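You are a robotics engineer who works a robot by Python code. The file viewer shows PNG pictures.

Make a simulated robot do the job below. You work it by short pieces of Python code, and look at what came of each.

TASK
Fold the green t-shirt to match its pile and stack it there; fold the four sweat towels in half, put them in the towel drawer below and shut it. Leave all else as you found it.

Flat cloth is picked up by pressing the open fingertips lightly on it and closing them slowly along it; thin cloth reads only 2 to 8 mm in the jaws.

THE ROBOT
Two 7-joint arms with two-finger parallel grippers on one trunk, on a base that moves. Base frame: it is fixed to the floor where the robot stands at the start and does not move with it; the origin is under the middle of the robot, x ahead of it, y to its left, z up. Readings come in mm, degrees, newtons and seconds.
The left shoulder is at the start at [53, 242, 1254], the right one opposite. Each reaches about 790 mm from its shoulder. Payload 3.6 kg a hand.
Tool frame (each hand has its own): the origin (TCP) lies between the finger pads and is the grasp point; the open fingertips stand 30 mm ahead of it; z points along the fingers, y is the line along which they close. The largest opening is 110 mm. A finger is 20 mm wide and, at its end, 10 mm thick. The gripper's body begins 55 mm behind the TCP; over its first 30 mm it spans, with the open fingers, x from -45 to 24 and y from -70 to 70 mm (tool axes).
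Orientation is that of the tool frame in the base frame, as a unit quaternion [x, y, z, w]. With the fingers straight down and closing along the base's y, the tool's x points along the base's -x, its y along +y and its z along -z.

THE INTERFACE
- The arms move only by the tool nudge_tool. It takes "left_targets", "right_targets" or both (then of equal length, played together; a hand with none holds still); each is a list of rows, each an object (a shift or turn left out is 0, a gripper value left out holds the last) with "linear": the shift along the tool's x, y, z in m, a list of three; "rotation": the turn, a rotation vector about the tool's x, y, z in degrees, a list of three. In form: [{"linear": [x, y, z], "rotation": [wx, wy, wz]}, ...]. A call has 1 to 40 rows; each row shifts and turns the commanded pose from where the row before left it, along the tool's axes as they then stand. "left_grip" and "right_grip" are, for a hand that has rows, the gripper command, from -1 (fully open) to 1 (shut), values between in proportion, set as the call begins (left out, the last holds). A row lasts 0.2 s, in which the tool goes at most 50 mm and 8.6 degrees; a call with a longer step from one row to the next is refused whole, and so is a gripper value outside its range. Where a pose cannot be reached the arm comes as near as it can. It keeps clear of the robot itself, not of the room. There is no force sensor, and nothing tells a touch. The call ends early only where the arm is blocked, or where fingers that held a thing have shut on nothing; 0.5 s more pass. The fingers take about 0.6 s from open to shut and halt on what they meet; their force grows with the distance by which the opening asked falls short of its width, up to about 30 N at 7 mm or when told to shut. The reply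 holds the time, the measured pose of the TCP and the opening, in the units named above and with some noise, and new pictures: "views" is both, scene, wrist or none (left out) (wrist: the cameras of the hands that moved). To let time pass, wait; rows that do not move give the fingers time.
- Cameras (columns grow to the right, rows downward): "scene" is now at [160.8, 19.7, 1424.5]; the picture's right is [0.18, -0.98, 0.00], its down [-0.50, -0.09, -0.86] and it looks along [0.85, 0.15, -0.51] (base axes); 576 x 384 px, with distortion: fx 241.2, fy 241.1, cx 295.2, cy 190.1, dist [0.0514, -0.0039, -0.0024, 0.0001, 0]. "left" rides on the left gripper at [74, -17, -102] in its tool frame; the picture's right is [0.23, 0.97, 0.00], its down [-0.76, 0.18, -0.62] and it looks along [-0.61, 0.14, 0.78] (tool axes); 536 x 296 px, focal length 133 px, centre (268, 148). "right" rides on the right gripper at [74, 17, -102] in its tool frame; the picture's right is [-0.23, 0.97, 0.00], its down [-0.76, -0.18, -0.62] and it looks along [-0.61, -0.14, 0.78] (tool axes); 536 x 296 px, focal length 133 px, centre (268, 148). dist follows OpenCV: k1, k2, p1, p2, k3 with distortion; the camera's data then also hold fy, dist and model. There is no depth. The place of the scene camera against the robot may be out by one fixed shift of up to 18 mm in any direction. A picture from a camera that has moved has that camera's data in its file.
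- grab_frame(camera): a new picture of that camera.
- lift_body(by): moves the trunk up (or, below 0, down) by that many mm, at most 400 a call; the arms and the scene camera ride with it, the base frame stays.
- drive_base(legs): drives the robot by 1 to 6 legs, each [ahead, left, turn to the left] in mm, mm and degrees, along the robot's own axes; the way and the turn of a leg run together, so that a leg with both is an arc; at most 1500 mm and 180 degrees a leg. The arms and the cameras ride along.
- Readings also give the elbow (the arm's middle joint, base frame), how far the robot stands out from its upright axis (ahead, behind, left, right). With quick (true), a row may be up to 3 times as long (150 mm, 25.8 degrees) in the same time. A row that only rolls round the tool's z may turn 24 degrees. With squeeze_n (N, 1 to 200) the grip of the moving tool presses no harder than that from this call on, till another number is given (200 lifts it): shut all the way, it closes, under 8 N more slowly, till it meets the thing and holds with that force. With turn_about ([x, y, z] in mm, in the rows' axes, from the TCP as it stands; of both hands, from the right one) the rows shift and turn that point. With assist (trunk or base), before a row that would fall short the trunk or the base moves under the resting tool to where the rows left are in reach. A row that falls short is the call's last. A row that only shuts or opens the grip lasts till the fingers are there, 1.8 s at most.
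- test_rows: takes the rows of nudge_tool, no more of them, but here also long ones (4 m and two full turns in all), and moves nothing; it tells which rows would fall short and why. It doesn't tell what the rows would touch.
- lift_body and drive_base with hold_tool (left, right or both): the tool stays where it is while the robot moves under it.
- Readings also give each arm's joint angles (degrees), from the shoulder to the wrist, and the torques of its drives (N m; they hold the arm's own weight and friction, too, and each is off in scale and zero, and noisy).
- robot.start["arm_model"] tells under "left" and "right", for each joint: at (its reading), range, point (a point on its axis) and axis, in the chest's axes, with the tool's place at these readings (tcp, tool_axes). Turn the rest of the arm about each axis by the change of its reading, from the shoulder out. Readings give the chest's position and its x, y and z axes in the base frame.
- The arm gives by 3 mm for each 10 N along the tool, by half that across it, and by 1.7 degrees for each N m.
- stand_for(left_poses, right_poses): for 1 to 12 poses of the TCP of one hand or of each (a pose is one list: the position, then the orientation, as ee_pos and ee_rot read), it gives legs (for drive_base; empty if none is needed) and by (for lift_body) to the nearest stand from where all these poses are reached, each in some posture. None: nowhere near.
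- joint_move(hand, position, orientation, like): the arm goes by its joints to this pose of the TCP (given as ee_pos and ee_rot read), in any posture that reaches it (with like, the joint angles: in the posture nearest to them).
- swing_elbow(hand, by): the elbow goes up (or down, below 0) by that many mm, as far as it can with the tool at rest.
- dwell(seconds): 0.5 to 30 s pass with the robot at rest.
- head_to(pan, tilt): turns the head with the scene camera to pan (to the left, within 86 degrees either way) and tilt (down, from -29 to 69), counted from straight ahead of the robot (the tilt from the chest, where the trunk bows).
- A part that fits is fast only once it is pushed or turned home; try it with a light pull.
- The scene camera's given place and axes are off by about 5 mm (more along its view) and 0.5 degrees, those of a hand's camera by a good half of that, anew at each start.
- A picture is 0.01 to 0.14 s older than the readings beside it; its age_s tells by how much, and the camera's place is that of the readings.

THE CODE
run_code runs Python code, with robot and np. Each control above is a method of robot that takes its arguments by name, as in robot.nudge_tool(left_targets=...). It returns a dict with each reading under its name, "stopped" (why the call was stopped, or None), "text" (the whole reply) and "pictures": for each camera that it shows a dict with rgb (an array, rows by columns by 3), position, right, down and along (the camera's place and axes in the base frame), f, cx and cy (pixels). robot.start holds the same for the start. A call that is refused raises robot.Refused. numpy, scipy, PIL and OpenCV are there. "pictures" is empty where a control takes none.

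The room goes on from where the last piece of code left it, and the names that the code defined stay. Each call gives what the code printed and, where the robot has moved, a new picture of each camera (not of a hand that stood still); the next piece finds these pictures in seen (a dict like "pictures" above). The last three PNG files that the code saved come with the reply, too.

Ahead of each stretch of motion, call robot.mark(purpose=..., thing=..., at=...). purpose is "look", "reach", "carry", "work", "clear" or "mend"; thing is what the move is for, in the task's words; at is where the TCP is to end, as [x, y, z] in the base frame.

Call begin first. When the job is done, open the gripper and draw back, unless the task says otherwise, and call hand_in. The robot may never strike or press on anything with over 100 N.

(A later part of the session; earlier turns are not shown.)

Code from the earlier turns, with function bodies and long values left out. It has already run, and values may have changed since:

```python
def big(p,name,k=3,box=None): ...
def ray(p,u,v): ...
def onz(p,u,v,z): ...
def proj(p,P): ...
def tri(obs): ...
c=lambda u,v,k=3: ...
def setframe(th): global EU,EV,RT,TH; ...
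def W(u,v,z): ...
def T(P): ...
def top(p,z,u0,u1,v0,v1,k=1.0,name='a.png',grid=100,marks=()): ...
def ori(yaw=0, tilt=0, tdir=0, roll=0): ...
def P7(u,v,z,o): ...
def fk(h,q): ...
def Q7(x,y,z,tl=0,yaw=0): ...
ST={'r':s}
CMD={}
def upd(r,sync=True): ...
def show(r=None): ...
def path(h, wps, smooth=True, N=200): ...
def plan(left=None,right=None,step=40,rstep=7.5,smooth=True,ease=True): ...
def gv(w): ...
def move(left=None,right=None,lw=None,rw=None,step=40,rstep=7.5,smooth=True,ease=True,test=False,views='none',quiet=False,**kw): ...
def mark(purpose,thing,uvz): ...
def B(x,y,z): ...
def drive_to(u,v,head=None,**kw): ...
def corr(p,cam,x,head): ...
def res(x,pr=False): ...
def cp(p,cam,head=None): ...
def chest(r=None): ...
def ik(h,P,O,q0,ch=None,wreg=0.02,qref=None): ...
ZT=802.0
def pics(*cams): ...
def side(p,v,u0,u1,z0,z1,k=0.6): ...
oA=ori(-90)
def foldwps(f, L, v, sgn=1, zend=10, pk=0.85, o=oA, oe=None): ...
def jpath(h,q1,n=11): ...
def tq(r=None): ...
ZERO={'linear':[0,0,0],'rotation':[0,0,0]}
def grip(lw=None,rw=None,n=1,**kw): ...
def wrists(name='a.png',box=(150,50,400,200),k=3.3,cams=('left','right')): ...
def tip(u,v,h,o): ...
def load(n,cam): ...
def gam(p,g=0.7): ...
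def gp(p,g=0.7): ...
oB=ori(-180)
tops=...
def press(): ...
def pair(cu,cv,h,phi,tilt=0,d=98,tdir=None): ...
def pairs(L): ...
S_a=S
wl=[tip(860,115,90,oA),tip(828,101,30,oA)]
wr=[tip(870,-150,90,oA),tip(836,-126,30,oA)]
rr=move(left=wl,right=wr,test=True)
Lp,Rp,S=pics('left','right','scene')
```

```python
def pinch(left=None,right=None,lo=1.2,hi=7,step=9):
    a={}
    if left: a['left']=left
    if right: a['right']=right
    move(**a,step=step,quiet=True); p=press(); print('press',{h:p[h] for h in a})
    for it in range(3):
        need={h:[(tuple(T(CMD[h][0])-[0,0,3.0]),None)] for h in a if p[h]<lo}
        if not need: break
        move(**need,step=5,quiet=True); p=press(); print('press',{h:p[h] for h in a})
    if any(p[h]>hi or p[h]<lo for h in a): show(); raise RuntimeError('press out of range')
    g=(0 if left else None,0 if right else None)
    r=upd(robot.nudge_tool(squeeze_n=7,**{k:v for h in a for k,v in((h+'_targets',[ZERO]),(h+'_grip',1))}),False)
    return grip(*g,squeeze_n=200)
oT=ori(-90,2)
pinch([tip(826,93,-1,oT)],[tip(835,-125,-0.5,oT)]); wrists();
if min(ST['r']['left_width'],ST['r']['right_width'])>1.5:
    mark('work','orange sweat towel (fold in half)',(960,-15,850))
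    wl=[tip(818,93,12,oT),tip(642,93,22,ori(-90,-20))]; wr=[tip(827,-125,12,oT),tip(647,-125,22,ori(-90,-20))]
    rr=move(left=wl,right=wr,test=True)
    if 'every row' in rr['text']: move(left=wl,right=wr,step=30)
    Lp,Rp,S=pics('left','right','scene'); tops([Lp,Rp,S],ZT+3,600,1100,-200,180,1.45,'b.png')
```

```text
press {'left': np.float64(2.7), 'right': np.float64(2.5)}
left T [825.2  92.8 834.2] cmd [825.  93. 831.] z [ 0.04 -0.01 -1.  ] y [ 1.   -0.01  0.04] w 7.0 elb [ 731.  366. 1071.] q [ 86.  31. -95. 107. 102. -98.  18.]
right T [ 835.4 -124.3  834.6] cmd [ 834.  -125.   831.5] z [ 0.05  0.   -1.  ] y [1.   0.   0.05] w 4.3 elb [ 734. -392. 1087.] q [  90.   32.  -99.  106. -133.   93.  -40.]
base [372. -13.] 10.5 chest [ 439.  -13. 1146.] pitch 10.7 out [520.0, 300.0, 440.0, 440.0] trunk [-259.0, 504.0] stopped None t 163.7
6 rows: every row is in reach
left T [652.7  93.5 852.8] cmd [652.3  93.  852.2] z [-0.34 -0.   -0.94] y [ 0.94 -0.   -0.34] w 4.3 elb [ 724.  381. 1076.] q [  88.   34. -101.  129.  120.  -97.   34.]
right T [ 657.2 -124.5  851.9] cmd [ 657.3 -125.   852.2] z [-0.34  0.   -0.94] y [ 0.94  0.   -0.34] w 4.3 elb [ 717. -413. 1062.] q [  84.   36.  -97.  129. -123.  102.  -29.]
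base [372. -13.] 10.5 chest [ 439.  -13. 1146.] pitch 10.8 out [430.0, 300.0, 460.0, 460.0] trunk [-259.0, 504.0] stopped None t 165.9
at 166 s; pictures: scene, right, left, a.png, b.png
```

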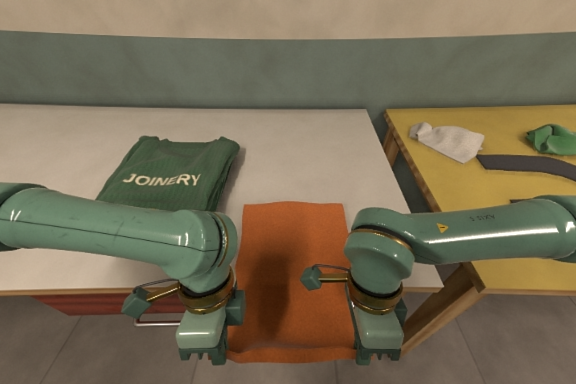

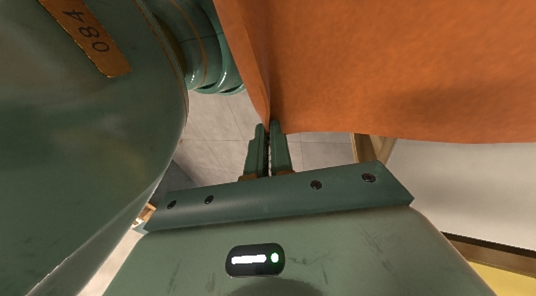

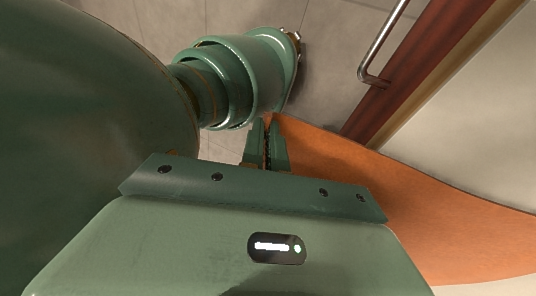

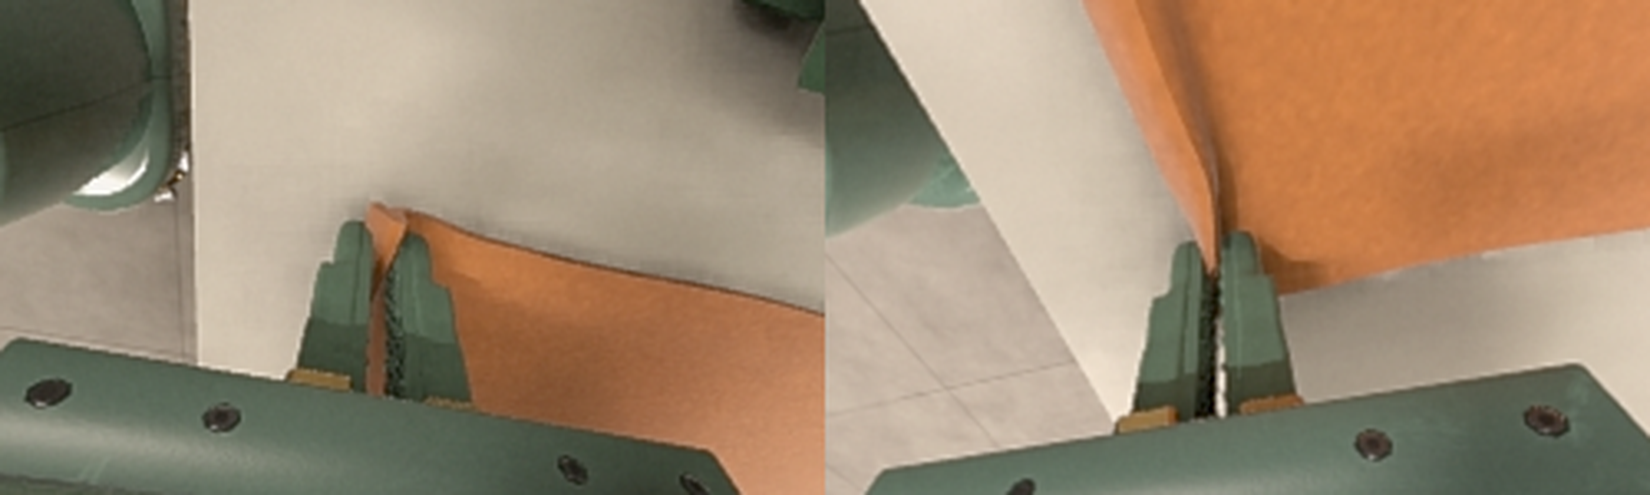

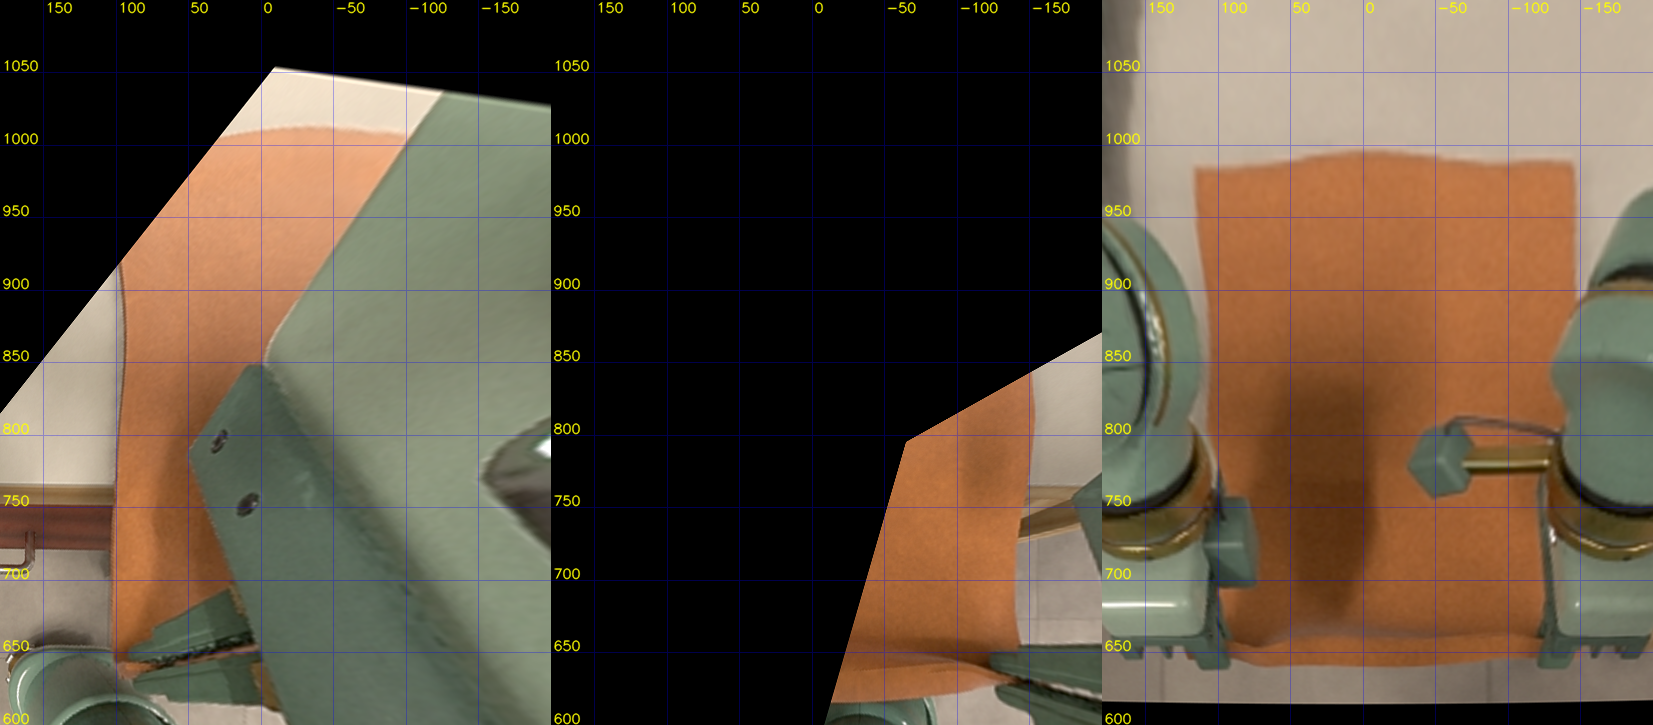

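```python
oi=ori(-90,-18)
wl=[tip(715,93,88,ori(-90,-20)),tip(800,93,136,oi),tip(885,93,90,oi),tip(949,93,15,oi)]
wr=[tip(718,-125,86,ori(-90,-20)),tip(802,-125,135,oi),tip(887,-125,90,oi),tip(952,-125,15,oi)]
rr=move(left=wl,right=wr,test=True)
if 'every row' in rr['text']:
    move(left=wl,right=wr,step=30,quiet=True)
    Sa=pics('scene')
    mark('clear','orange sweat towel',(975,-15,850))
    move(left=[tip(968,93,17,ori(-90,-10))],right=[tip(971,-125,17,ori(-90,-10))],lw=46,rw=46,step=7,rstep=3)
Lp,Rp,S=pics('left','right','scene'); tops([Lp,Rp,S],ZT+8,750,1050,-200,180,1.45,'b.png'); wrists();
```

```text
10 rows: every row is in reach
left T [973.7  93.3 849.4] cmd [973.2  93.  848.5] z [-0.18 -0.   -0.98] y [ 0.98 -0.   -0.18] w 45.9 elb [ 766.  247. 1083.] q [  90.    9.  -90.   47.  124. -109.  -18.]
right T [ 976.5 -124.3  848.2] cmd [ 976.2 -125.   848.5] z [-0.18  0.   -0.98] y [ 0.98  0.   -0.18] w 45.6 elb [ 770. -273. 1101.] q [  94.    9. -102.   46. -111.  102.  -85.]
base [372. -13.] 10.5 chest [ 440.  -13. 1145.] pitch 10.8 out [700.0, 300.0, 330.0, 330.0] trunk [-259.0, 504.0] stopped None t 171.0
at 171 s; pictures: scene, right, left, b.png, a.png
```

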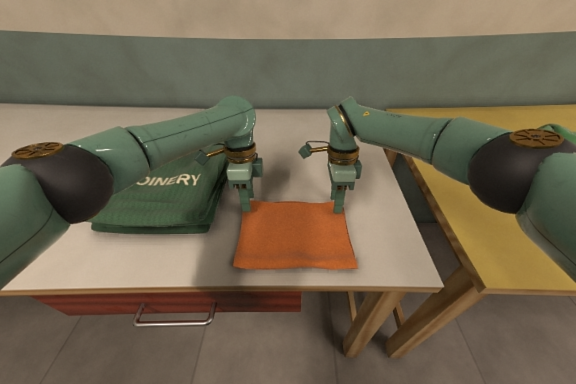

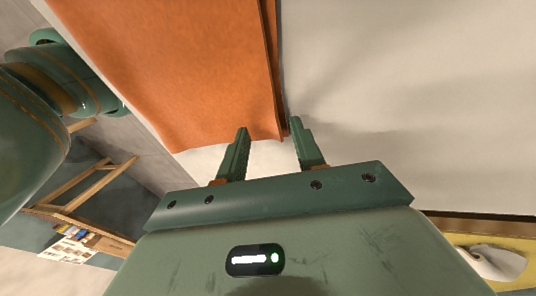

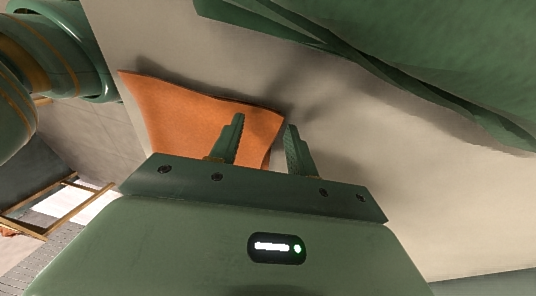

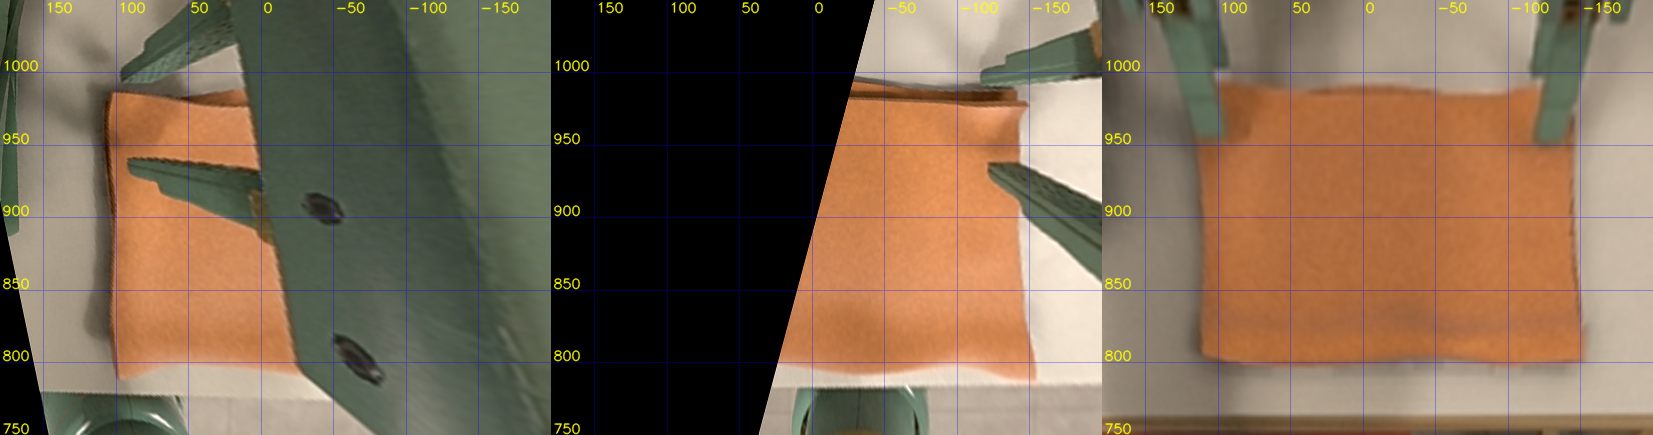

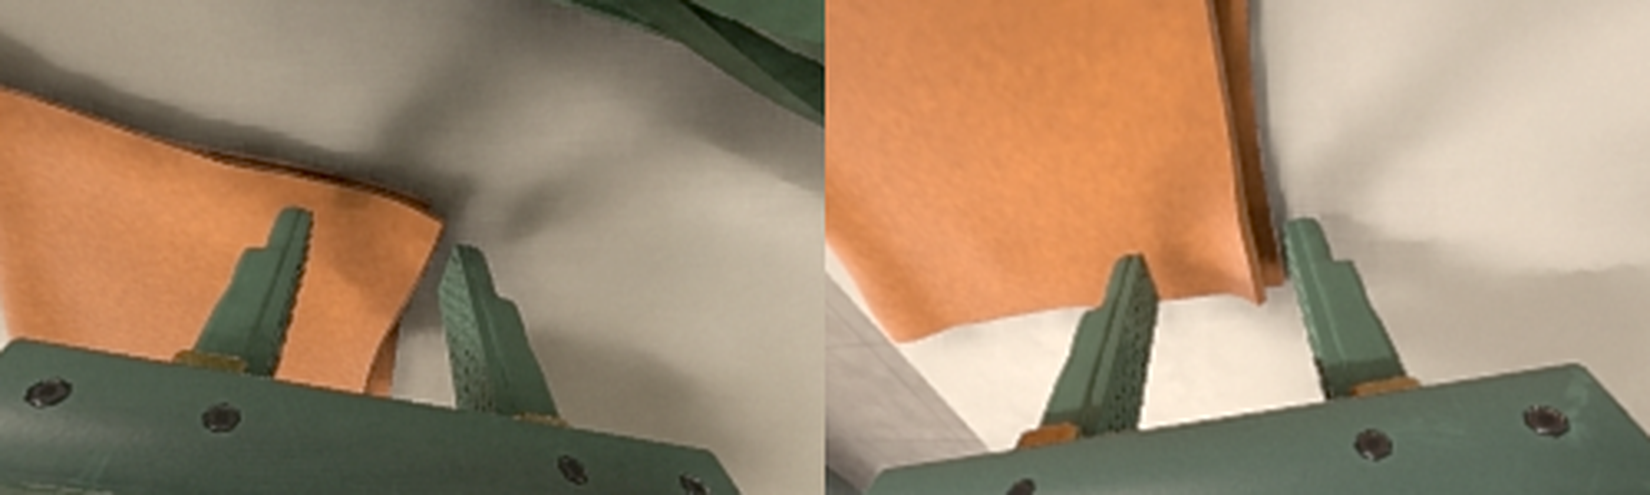

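```python
mark('reach','teal sweat towel, corners of the short edge',(920,1329,835))
wl=[tip(968,90,70,ori(-98,-4)),tip(915,-13,135,oB)]
wr=[tip(950,-125,70,ori(-98,-4)),tip(700,-13,135,oB)]
rr=move(left=wl,right=wr,test=True)
if 'every row' in rr['text']:
    move(left=wl,right=wr,lw=42,rw=42)
    r=drive_to(480,1320)
    Lp,Rp,S=pics('left','right','scene'); tops([Lp,Rp,S],ZT+3,750,1500,1250,1950,0.8,'b.png')
```

```text
13 rows: every row is in reach
left T [914.9 -13.4 966.8] cmd [915. -13. 967.] z [ 0.  0. -1.] y [-0. -1. -0.] w 41.9 elb [ 770.  233. 1113.] q [  94.    6.  -77.   73.  123. -124.  -71.]
right T [699.5 -12.4 967.2] cmd [700. -13. 967.] z [ 0. -0. -1.] y [-0. -1.  0.] w 41.6 elb [ 769. -288. 1108.] q [  94.   12.  -81.  122. -136.  125.   66.]
base [372. -13.] 10.5 chest [ 440.  -13. 1145.] pitch 10.9 out [650.0, 300.0, 320.0, 340.0] trunk [-259.0, 504.0] stopped None t 174.0
left T [1008.3 1317.1  967.5] cmd [1008.3 1317.1  967.5] z [ 0.  0. -1.] y [ 0.02 -1.   -0.  ] w 41.9 elb [ 860. 1563. 1113.] q [  94.    6.  -77.   73.  124. -124.  -71.]
right T [ 793.6 1314.2  967.1] cmd [ 793.6 1314.2  967.1] z [ 0. -0. -1.] y [ 0.02 -1.    0.  ] w 41.6 elb [ 867. 1039. 1108.] q [  94.   12.  -81.  122. -136.  125.   66.]
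base [ 465. 1304.] 11.6 chest [ 534. 1310. 1145.] pitch 10.9 out [650.0, 300.0, 320.0, 340.0] trunk [-258.0, 505.0] stopped None t 180.9
at 181 s; pictures: scene, right, left, b.png
```

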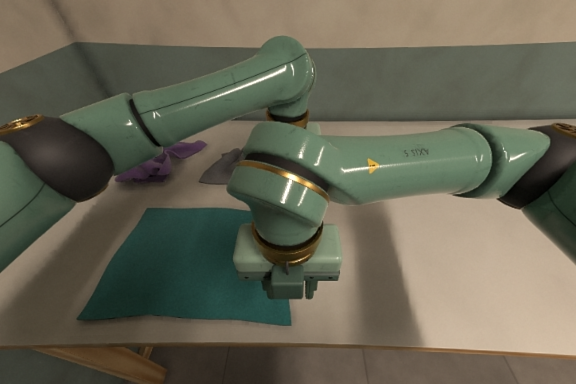

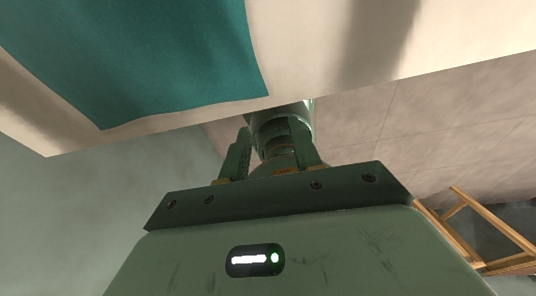

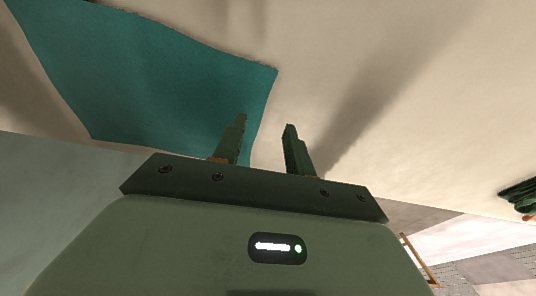

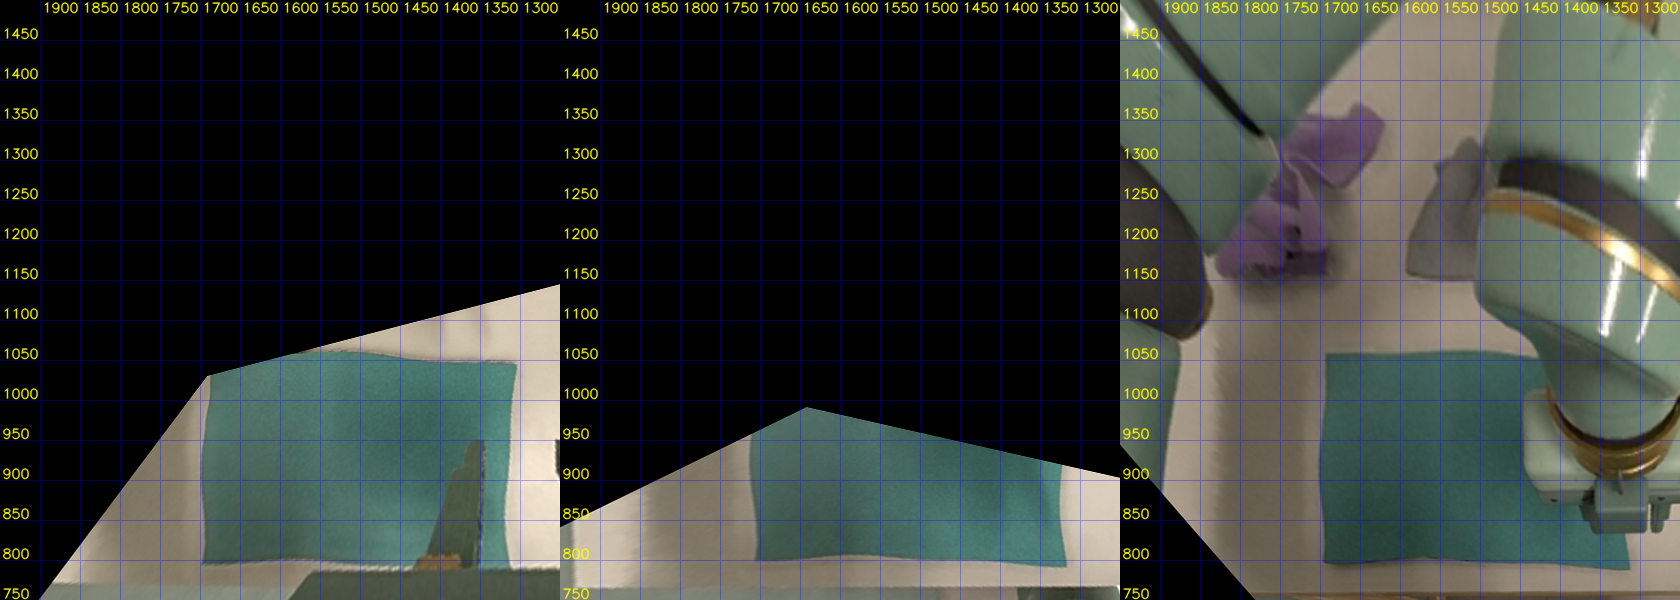

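```python
oG=ori(-180,2,90)
wl=[tip(1028,1323,25,oG)]; wr=[tip(810,1336,25,oG)]
rr=move(left=wl,right=wr,test=True)
if 'every row' in rr['text']:
    move(left=wl,right=wr,quiet=True)
    pinch([tip(1028,1323,-0.5,oG)],[tip(810,1336,-0.5,oG)]); wrists();
```

```text
3 rows: every row is in reach
press {'left': np.float64(2.4), 'right': np.float64(3.1)}
left T [1027.9 1322.8  834.4] cmd [1028.  1322.   831.5] z [ 0.    0.04 -1.  ] y [-0.   -1.   -0.04] w 7.0 elb [ 842. 1538. 1036.] q [  80.    2.  -77.   60.  101. -112.  -88.]
right T [ 809.5 1335.9  834.3] cmd [ 810.  1335.   831.5] z [ 0.    0.04 -1.  ] y [ 0.01 -1.   -0.04] w 7.3 elb [ 849. 1043. 1034.] q [  81.   11.  -94.  113. -146.  107.   69.]
base [ 465. 1304.] 11.6 chest [ 532. 1311. 1146.] pitch 10.8 out [670.0, 300.0, 300.0, 330.0] trunk [-258.0, 505.0] stopped None t 186.2
at 186 s; pictures: scene, right, left, a.png
```

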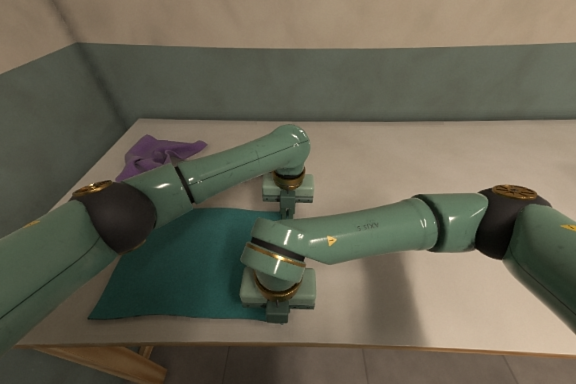

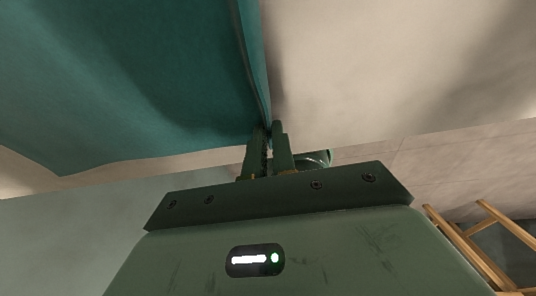

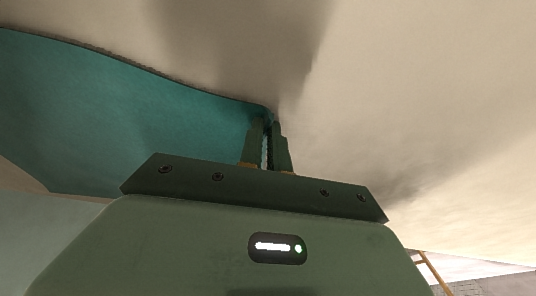

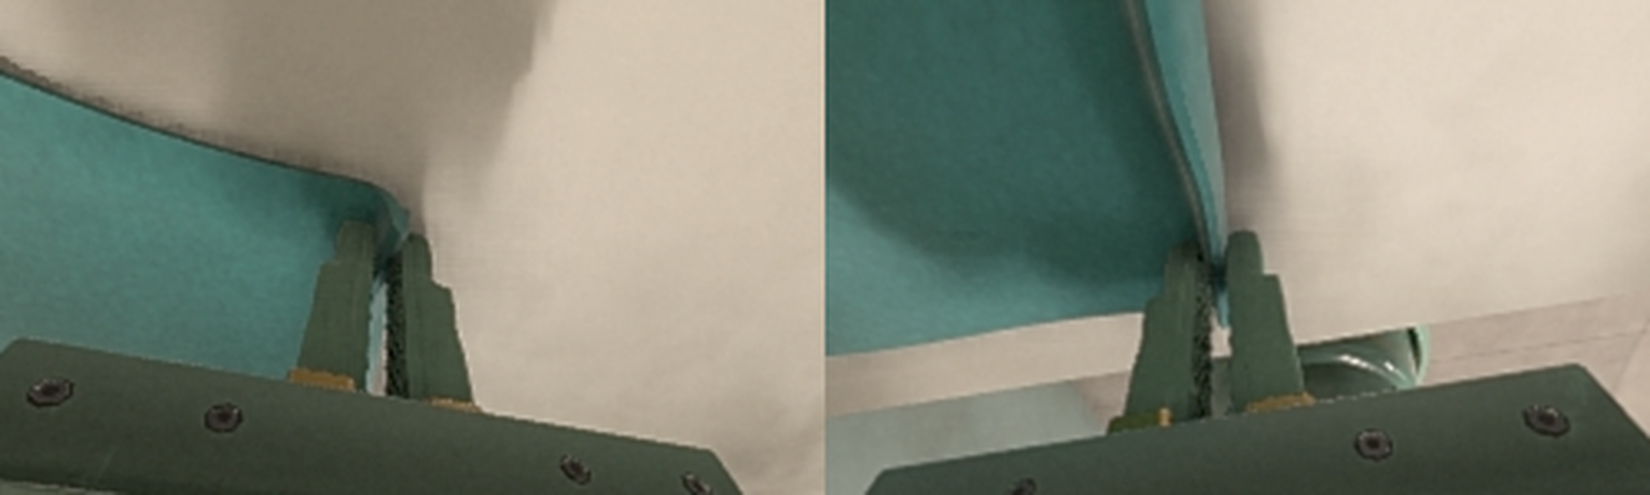

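```python
def pairs(L,d=98):
    w=[pair(*x,d=d) for x in L]; return dict(left=[a for a,b in w],right=[b for a,b in w])
def go(step=32,rstep=7,lw=None,rw=None,quiet=False,**pp):
    rr=move(**pp,test=True)
    if 'every row' not in rr['text']: raise RuntimeError('not in reach')
    return move(**pp,step=step,rstep=rstep,lw=lw,rw=rw,quiet=quiet)
mark('carry','teal sweat towel to the folding place',(1020,720,1200))
go(**pairs([(919,1335,35,-3,0)],109),step=25,quiet=True)
r=upd(robot.lift_body(by=110))
go(**pairs([(925,1375,280,-3,0),(930,1380,365,8,3),(960,1350,390,45,15),(1040,1310,385,90,32)],109),step=36,quiet=True)
r=drive_to(445,720)
Lp,Rp,S=pics('left','right','scene')
```

```text
1 rows: every row is in reach
18 rows: every row is in reach
left T [1008.1  828.2 1213.5] cmd [1008.1  828.2 1213.5] z [ 0.52 -0.01 -0.85] y [ 0.85 -0.01  0.52] w 5.9 elb [ 790. 1082. 1296.] q [ 102.   26.  -77.   95.  106. -114.   13.]
right T [1004.   610.8 1213.4] cmd [1004.   610.8 1213.4] z [ 0.53 -0.01 -0.85] y [ 0.85 -0.02  0.53] w 4.3 elb [ 760.  361. 1378.] q [ 122.   29. -104.   98. -123.   90.  -45.]
base [448. 730.] 10.9 chest [ 482.  728. 1255.] pitch 5.4 out [590.0, 300.0, 420.0, 440.0] trunk [-368.0, 395.0] stopped None t 197.7
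at 198 s; pictures: scene, right, left
```

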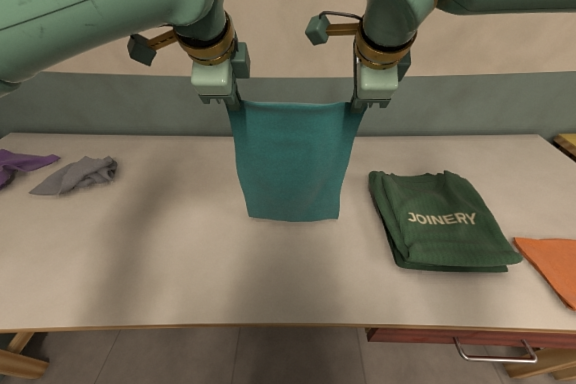

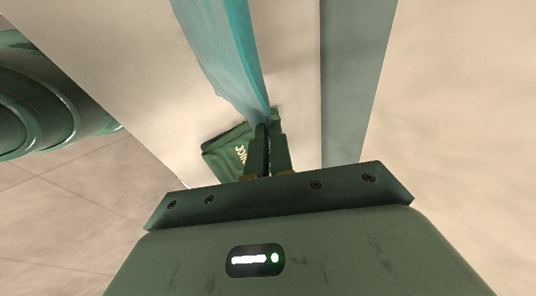

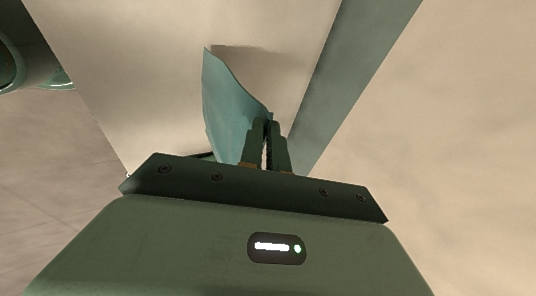

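```python
mark('work','teal sweat towel (fold in half)',(955,720,850))
go(**pairs([(1008,720,345,90,30),(965,720,305,90,26),(860,720,210,90,14),(750,720,108,90,0)],109),step=30,quiet=True)
Lp,Rp,S=pics('left','right','scene'); tops([Lp,Rp,S],ZT+3,700,1100,530,910,1.45,'b.png')
```

```text
10 rows: every row is in reach
at 201 s; pictures: scene, right, left, b.png
```

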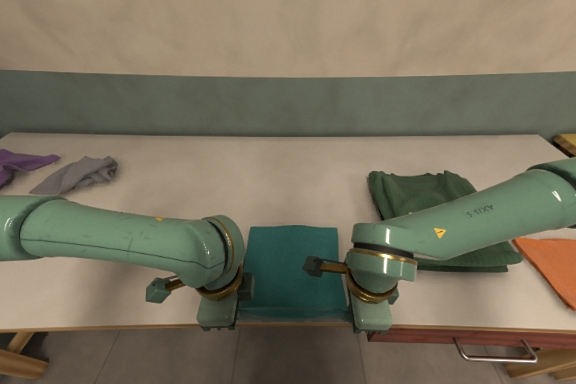

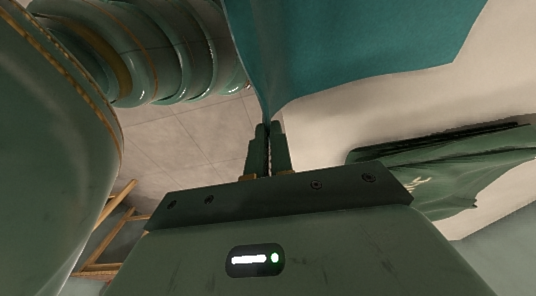

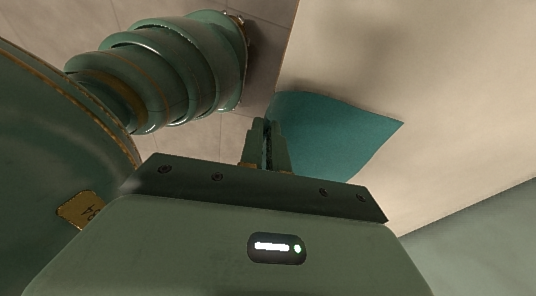

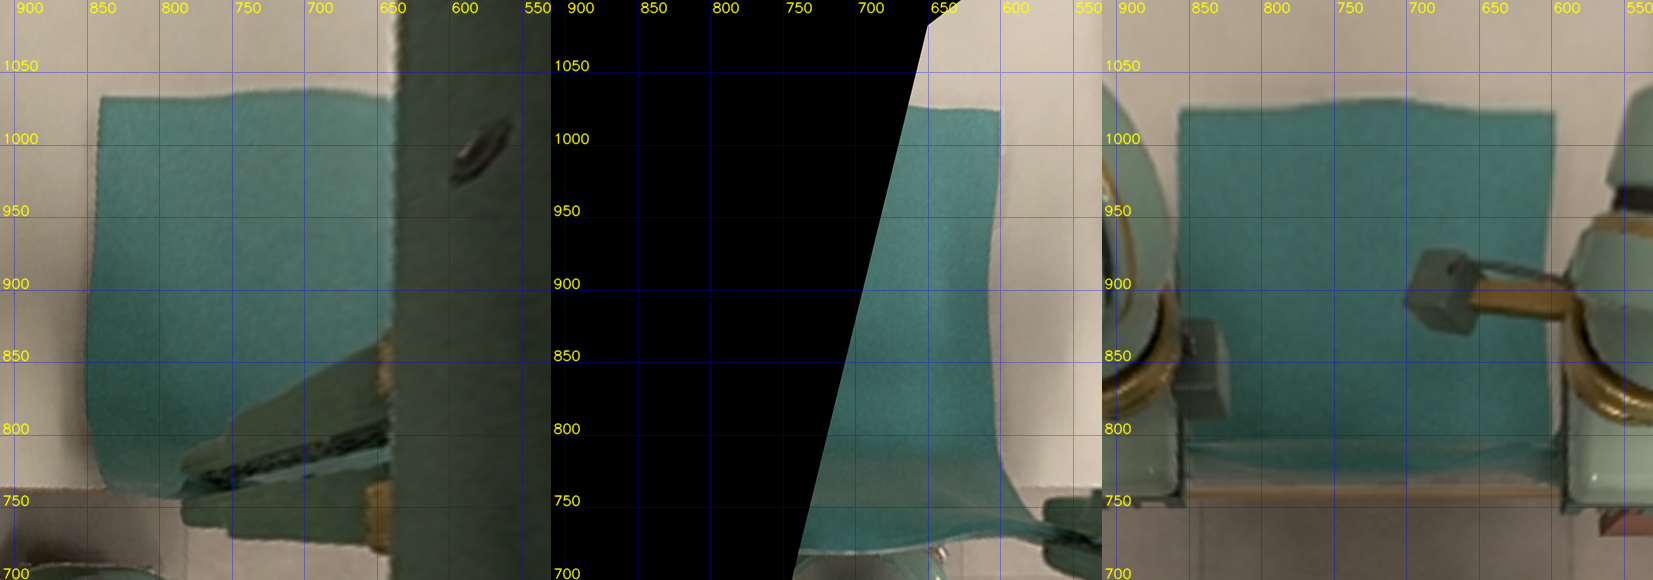

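```python
go(**pairs([(838,722,138,90,-6),(922,723,92,90,-9),(988,724,15,90,-9)],109),step=30,quiet=True)
mark('clear','teal sweat towel',(1010,724,850))
go(**pairs([(1007,724,17,90,-3)],109),lw=46,rw=46,step=7,rstep=3)
Lp,Rp,S=pics('left','right','scene'); tops([Lp,Rp,S],ZT+8,780,1080,530,910,1.45,'b.png'); wrists();
```

```text
8 rows: every row is in reach
1 rows: every row is in reach
left T [1008.7  834.   848.8] cmd [1008.6  833.   849. ] z [-0.05  0.   -1.  ] y [ 1.   -0.   -0.05] w 45.9 elb [ 785.  984. 1124.] q [ 71.   8. -84.  45. 100. -92. -24.]
right T [1009.1  615.3  849.4] cmd [1008.6  615.   849. ] z [-0.05  0.   -1.  ] y [ 1.    0.   -0.05] w 46.4 elb [ 803.  467. 1164.] q [  81.    9. -110.   48. -106.   78.  -72.]
base [448. 730.] 10.9 chest [ 482.  728. 1254.] pitch 5.4 out [630.0, 300.0, 330.0, 340.0] trunk [-368.0, 395.0] stopped None t 204.5
at 204 s; pictures: scene, right, left, b.png, a.png
```

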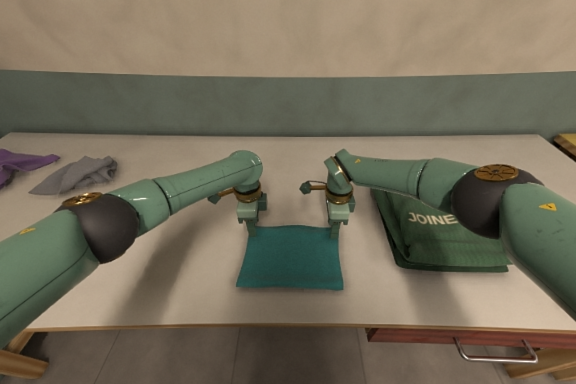

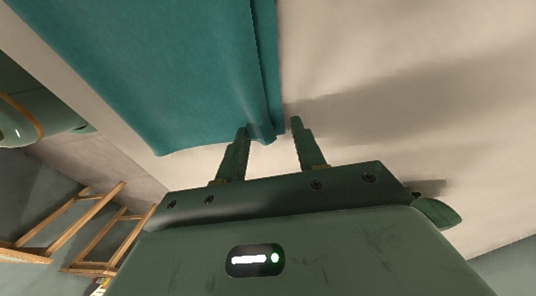

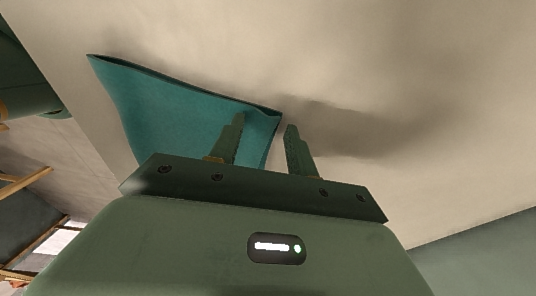

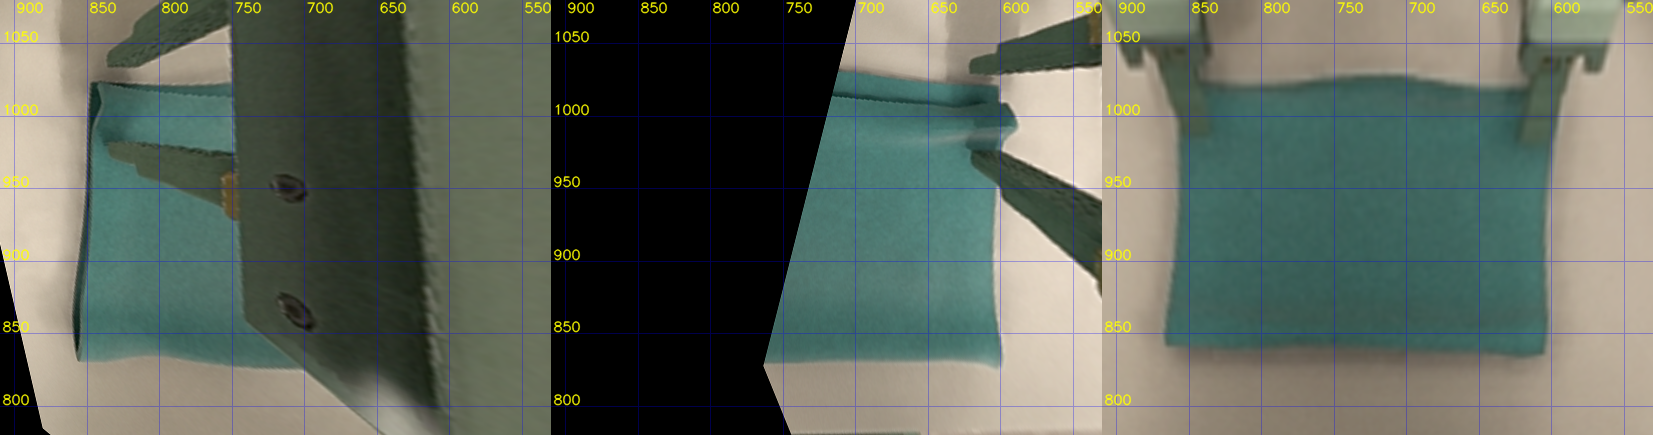

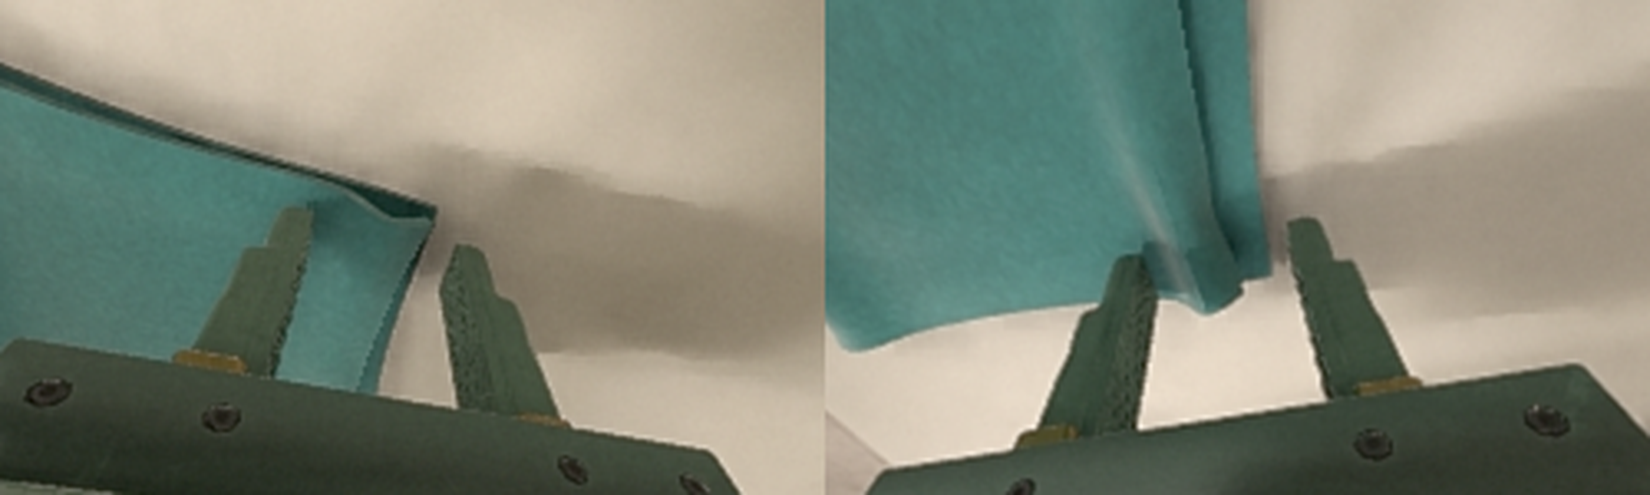

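```python
mark('reach','grey sweat towel, a corner',(1150,1580,840))
go(left=[tip(1000,845,70,oA),tip(940,960,160,oA)],right=[tip(1000,605,70,oA),tip(860,520,160,oA)],quiet=True)
r=drive_to(520,1300)
r=upd(robot.head_to(pan=18,tilt=42))
Lp,Rp,S=pics('left','right','scene'); big(gam(S),'a.png',3); tops([Lp,S],ZT+10,1050,1450,1330,1700,2,'b.png')
```

```text
7 rows: every row is in reach
left T [1012.  1519.5  992.2] cmd [1012.  1519.5  992.2] z [ 0.  0. -1.] y [ 1. -0.  0.] w 45.9 elb [ 809. 1727. 1195.] q [  81.   44.  -82.   96.  114. -108.   -4.]
right T [ 931.2 1080.1  991.9] cmd [ 931.2 1080.1  991.9] z [ 0.  0. -1.] y [ 1. -0.  0.] w 46.4 elb [ 806.  837. 1276.] q [ 104.   47. -114.  117. -117.   85.  -46.]
base [ 521. 1289.] 10.8 chest [ 554. 1288. 1254.] pitch 5.4 out [550.0, 300.0, 510.0, 520.0] trunk [-368.0, 396.0] stopped None t 210.2
at 211 s; pictures: scene, right, left, a.png, b.png
```

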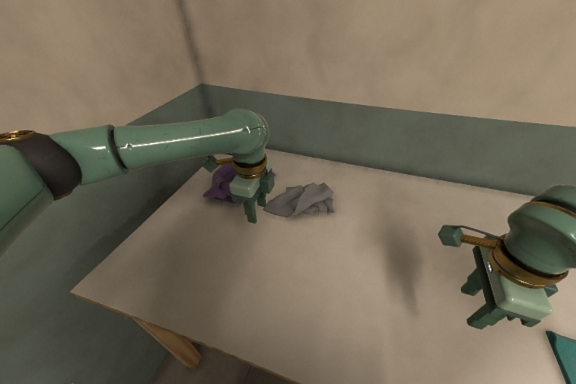

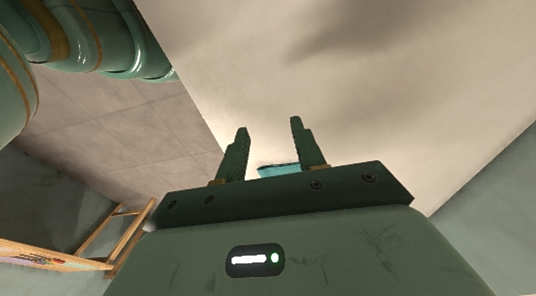

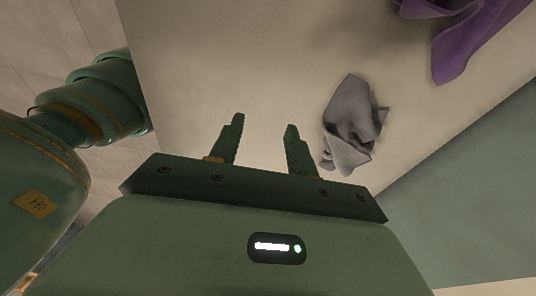

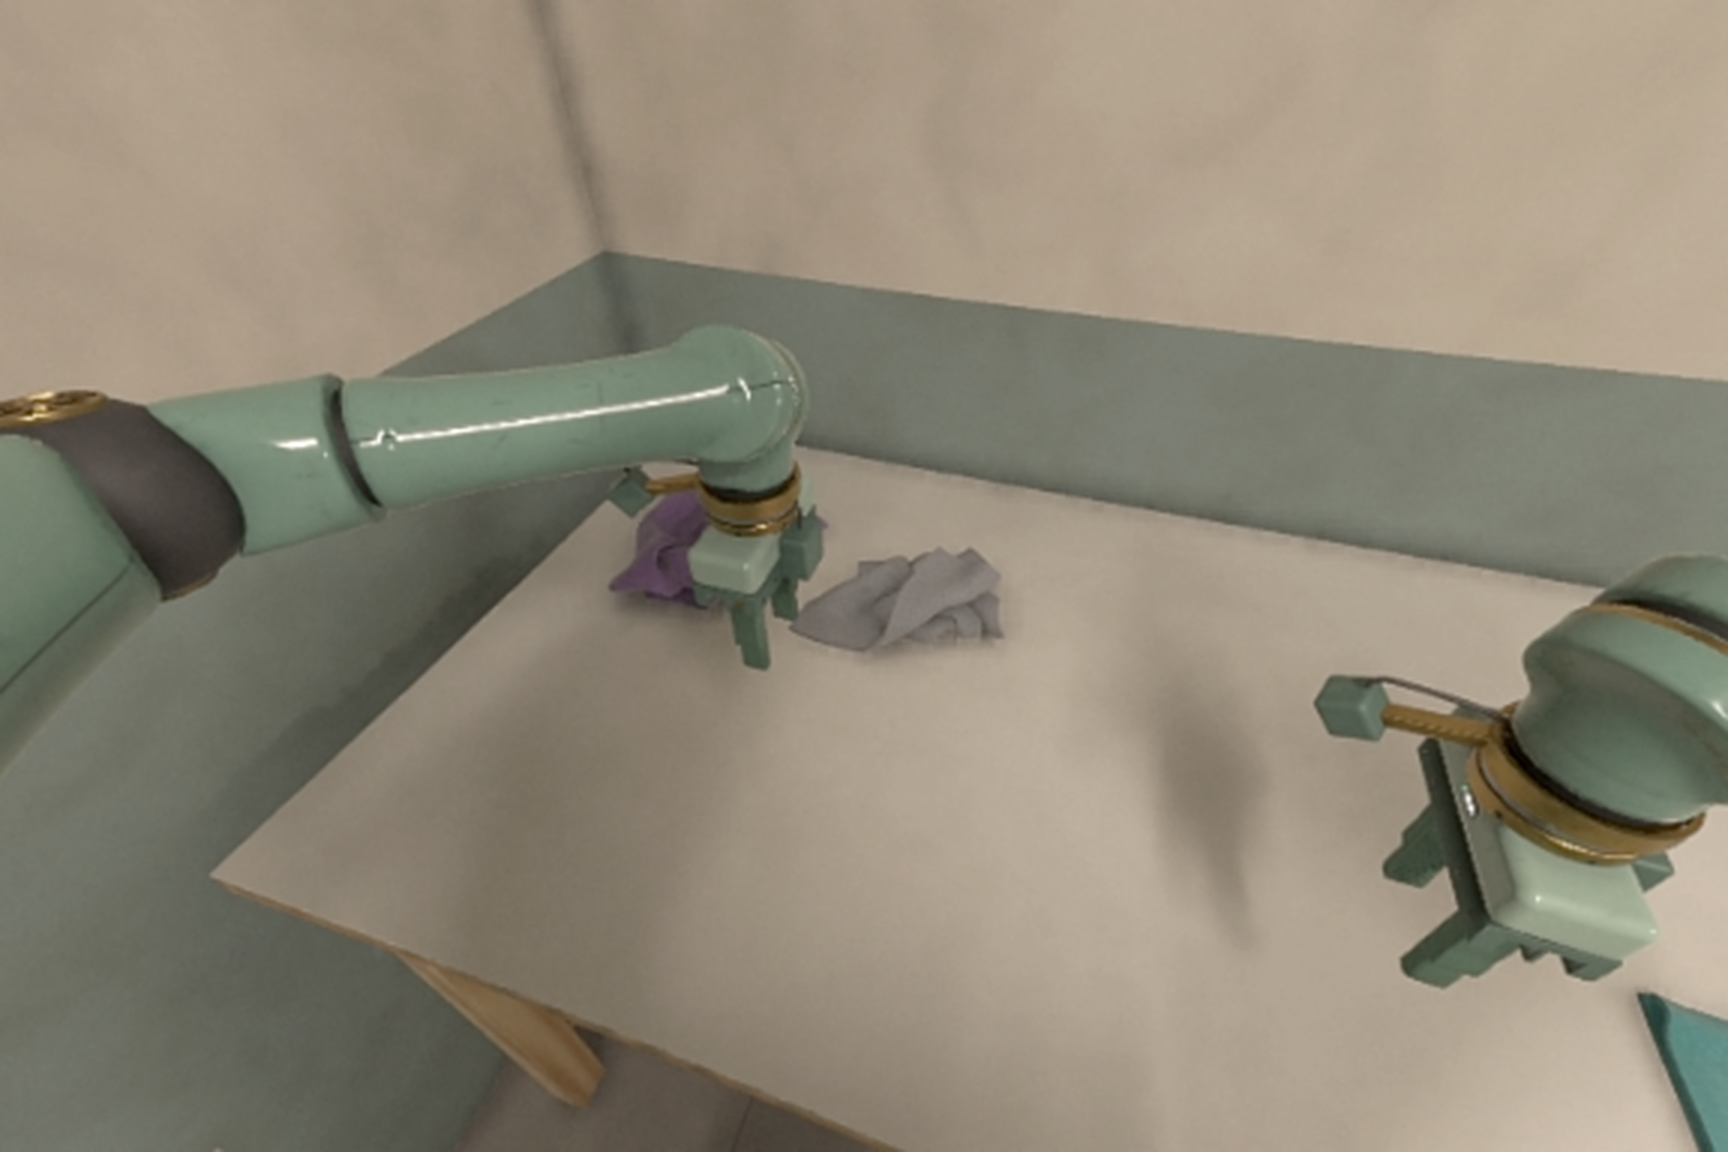

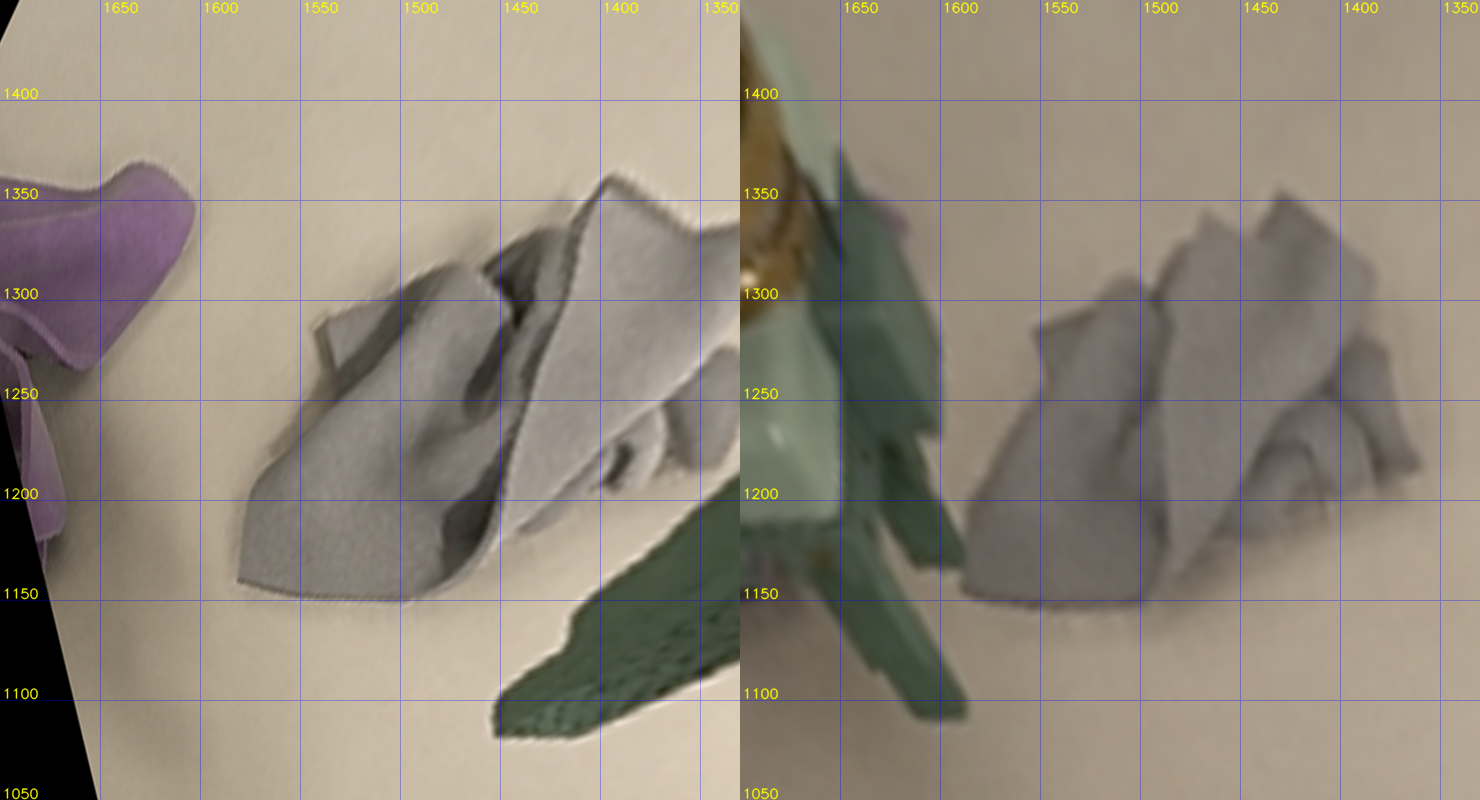

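```python
G1=(Lp,S)
r=upd(robot.lift_body(by=-110,hold_tool='both'))
go(left=[tip(1172,1560,125,ori(-90,8))],lw=42)
Lp,S=pics('left','scene'); G2=(Lp,S); big(gam(Lp),'a.png',7,(220,40,420,200)); big(gam(S),'b.png',10,(230,150,370,240)); big(gam(G1[0]),'c.png',9,(300,60,410,190))
```

```text
5 rows: every row is in reach
left T [1168.5 1558.9  954.8] cmd [1167.8 1560.   956.7] z [ 0.13 -0.   -0.99] y [ 0.99 -0.    0.13] w 42.1 elb [ 881. 1678. 1109.] q [  93.   33.  -73.   65.  111. -112.  -24.]
right T [ 931.7 1080.4  992.1] cmd [ 931.  1080.6  993.1] z [ 0.  0. -1.] y [ 1. -0.  0.] w 46.4 elb [ 810.  819. 1214.] q [ 123.   52. -107.  126. -109.   99.  -49.]
base [ 521. 1289.] 10.8 chest [ 588. 1288. 1144.] pitch 10.9 out [700.0, 300.0, 460.0, 540.0] trunk [-258.0, 506.0] stopped None t 215.3
at 215 s; pictures: scene, left, a.png, b.png, c.png
```

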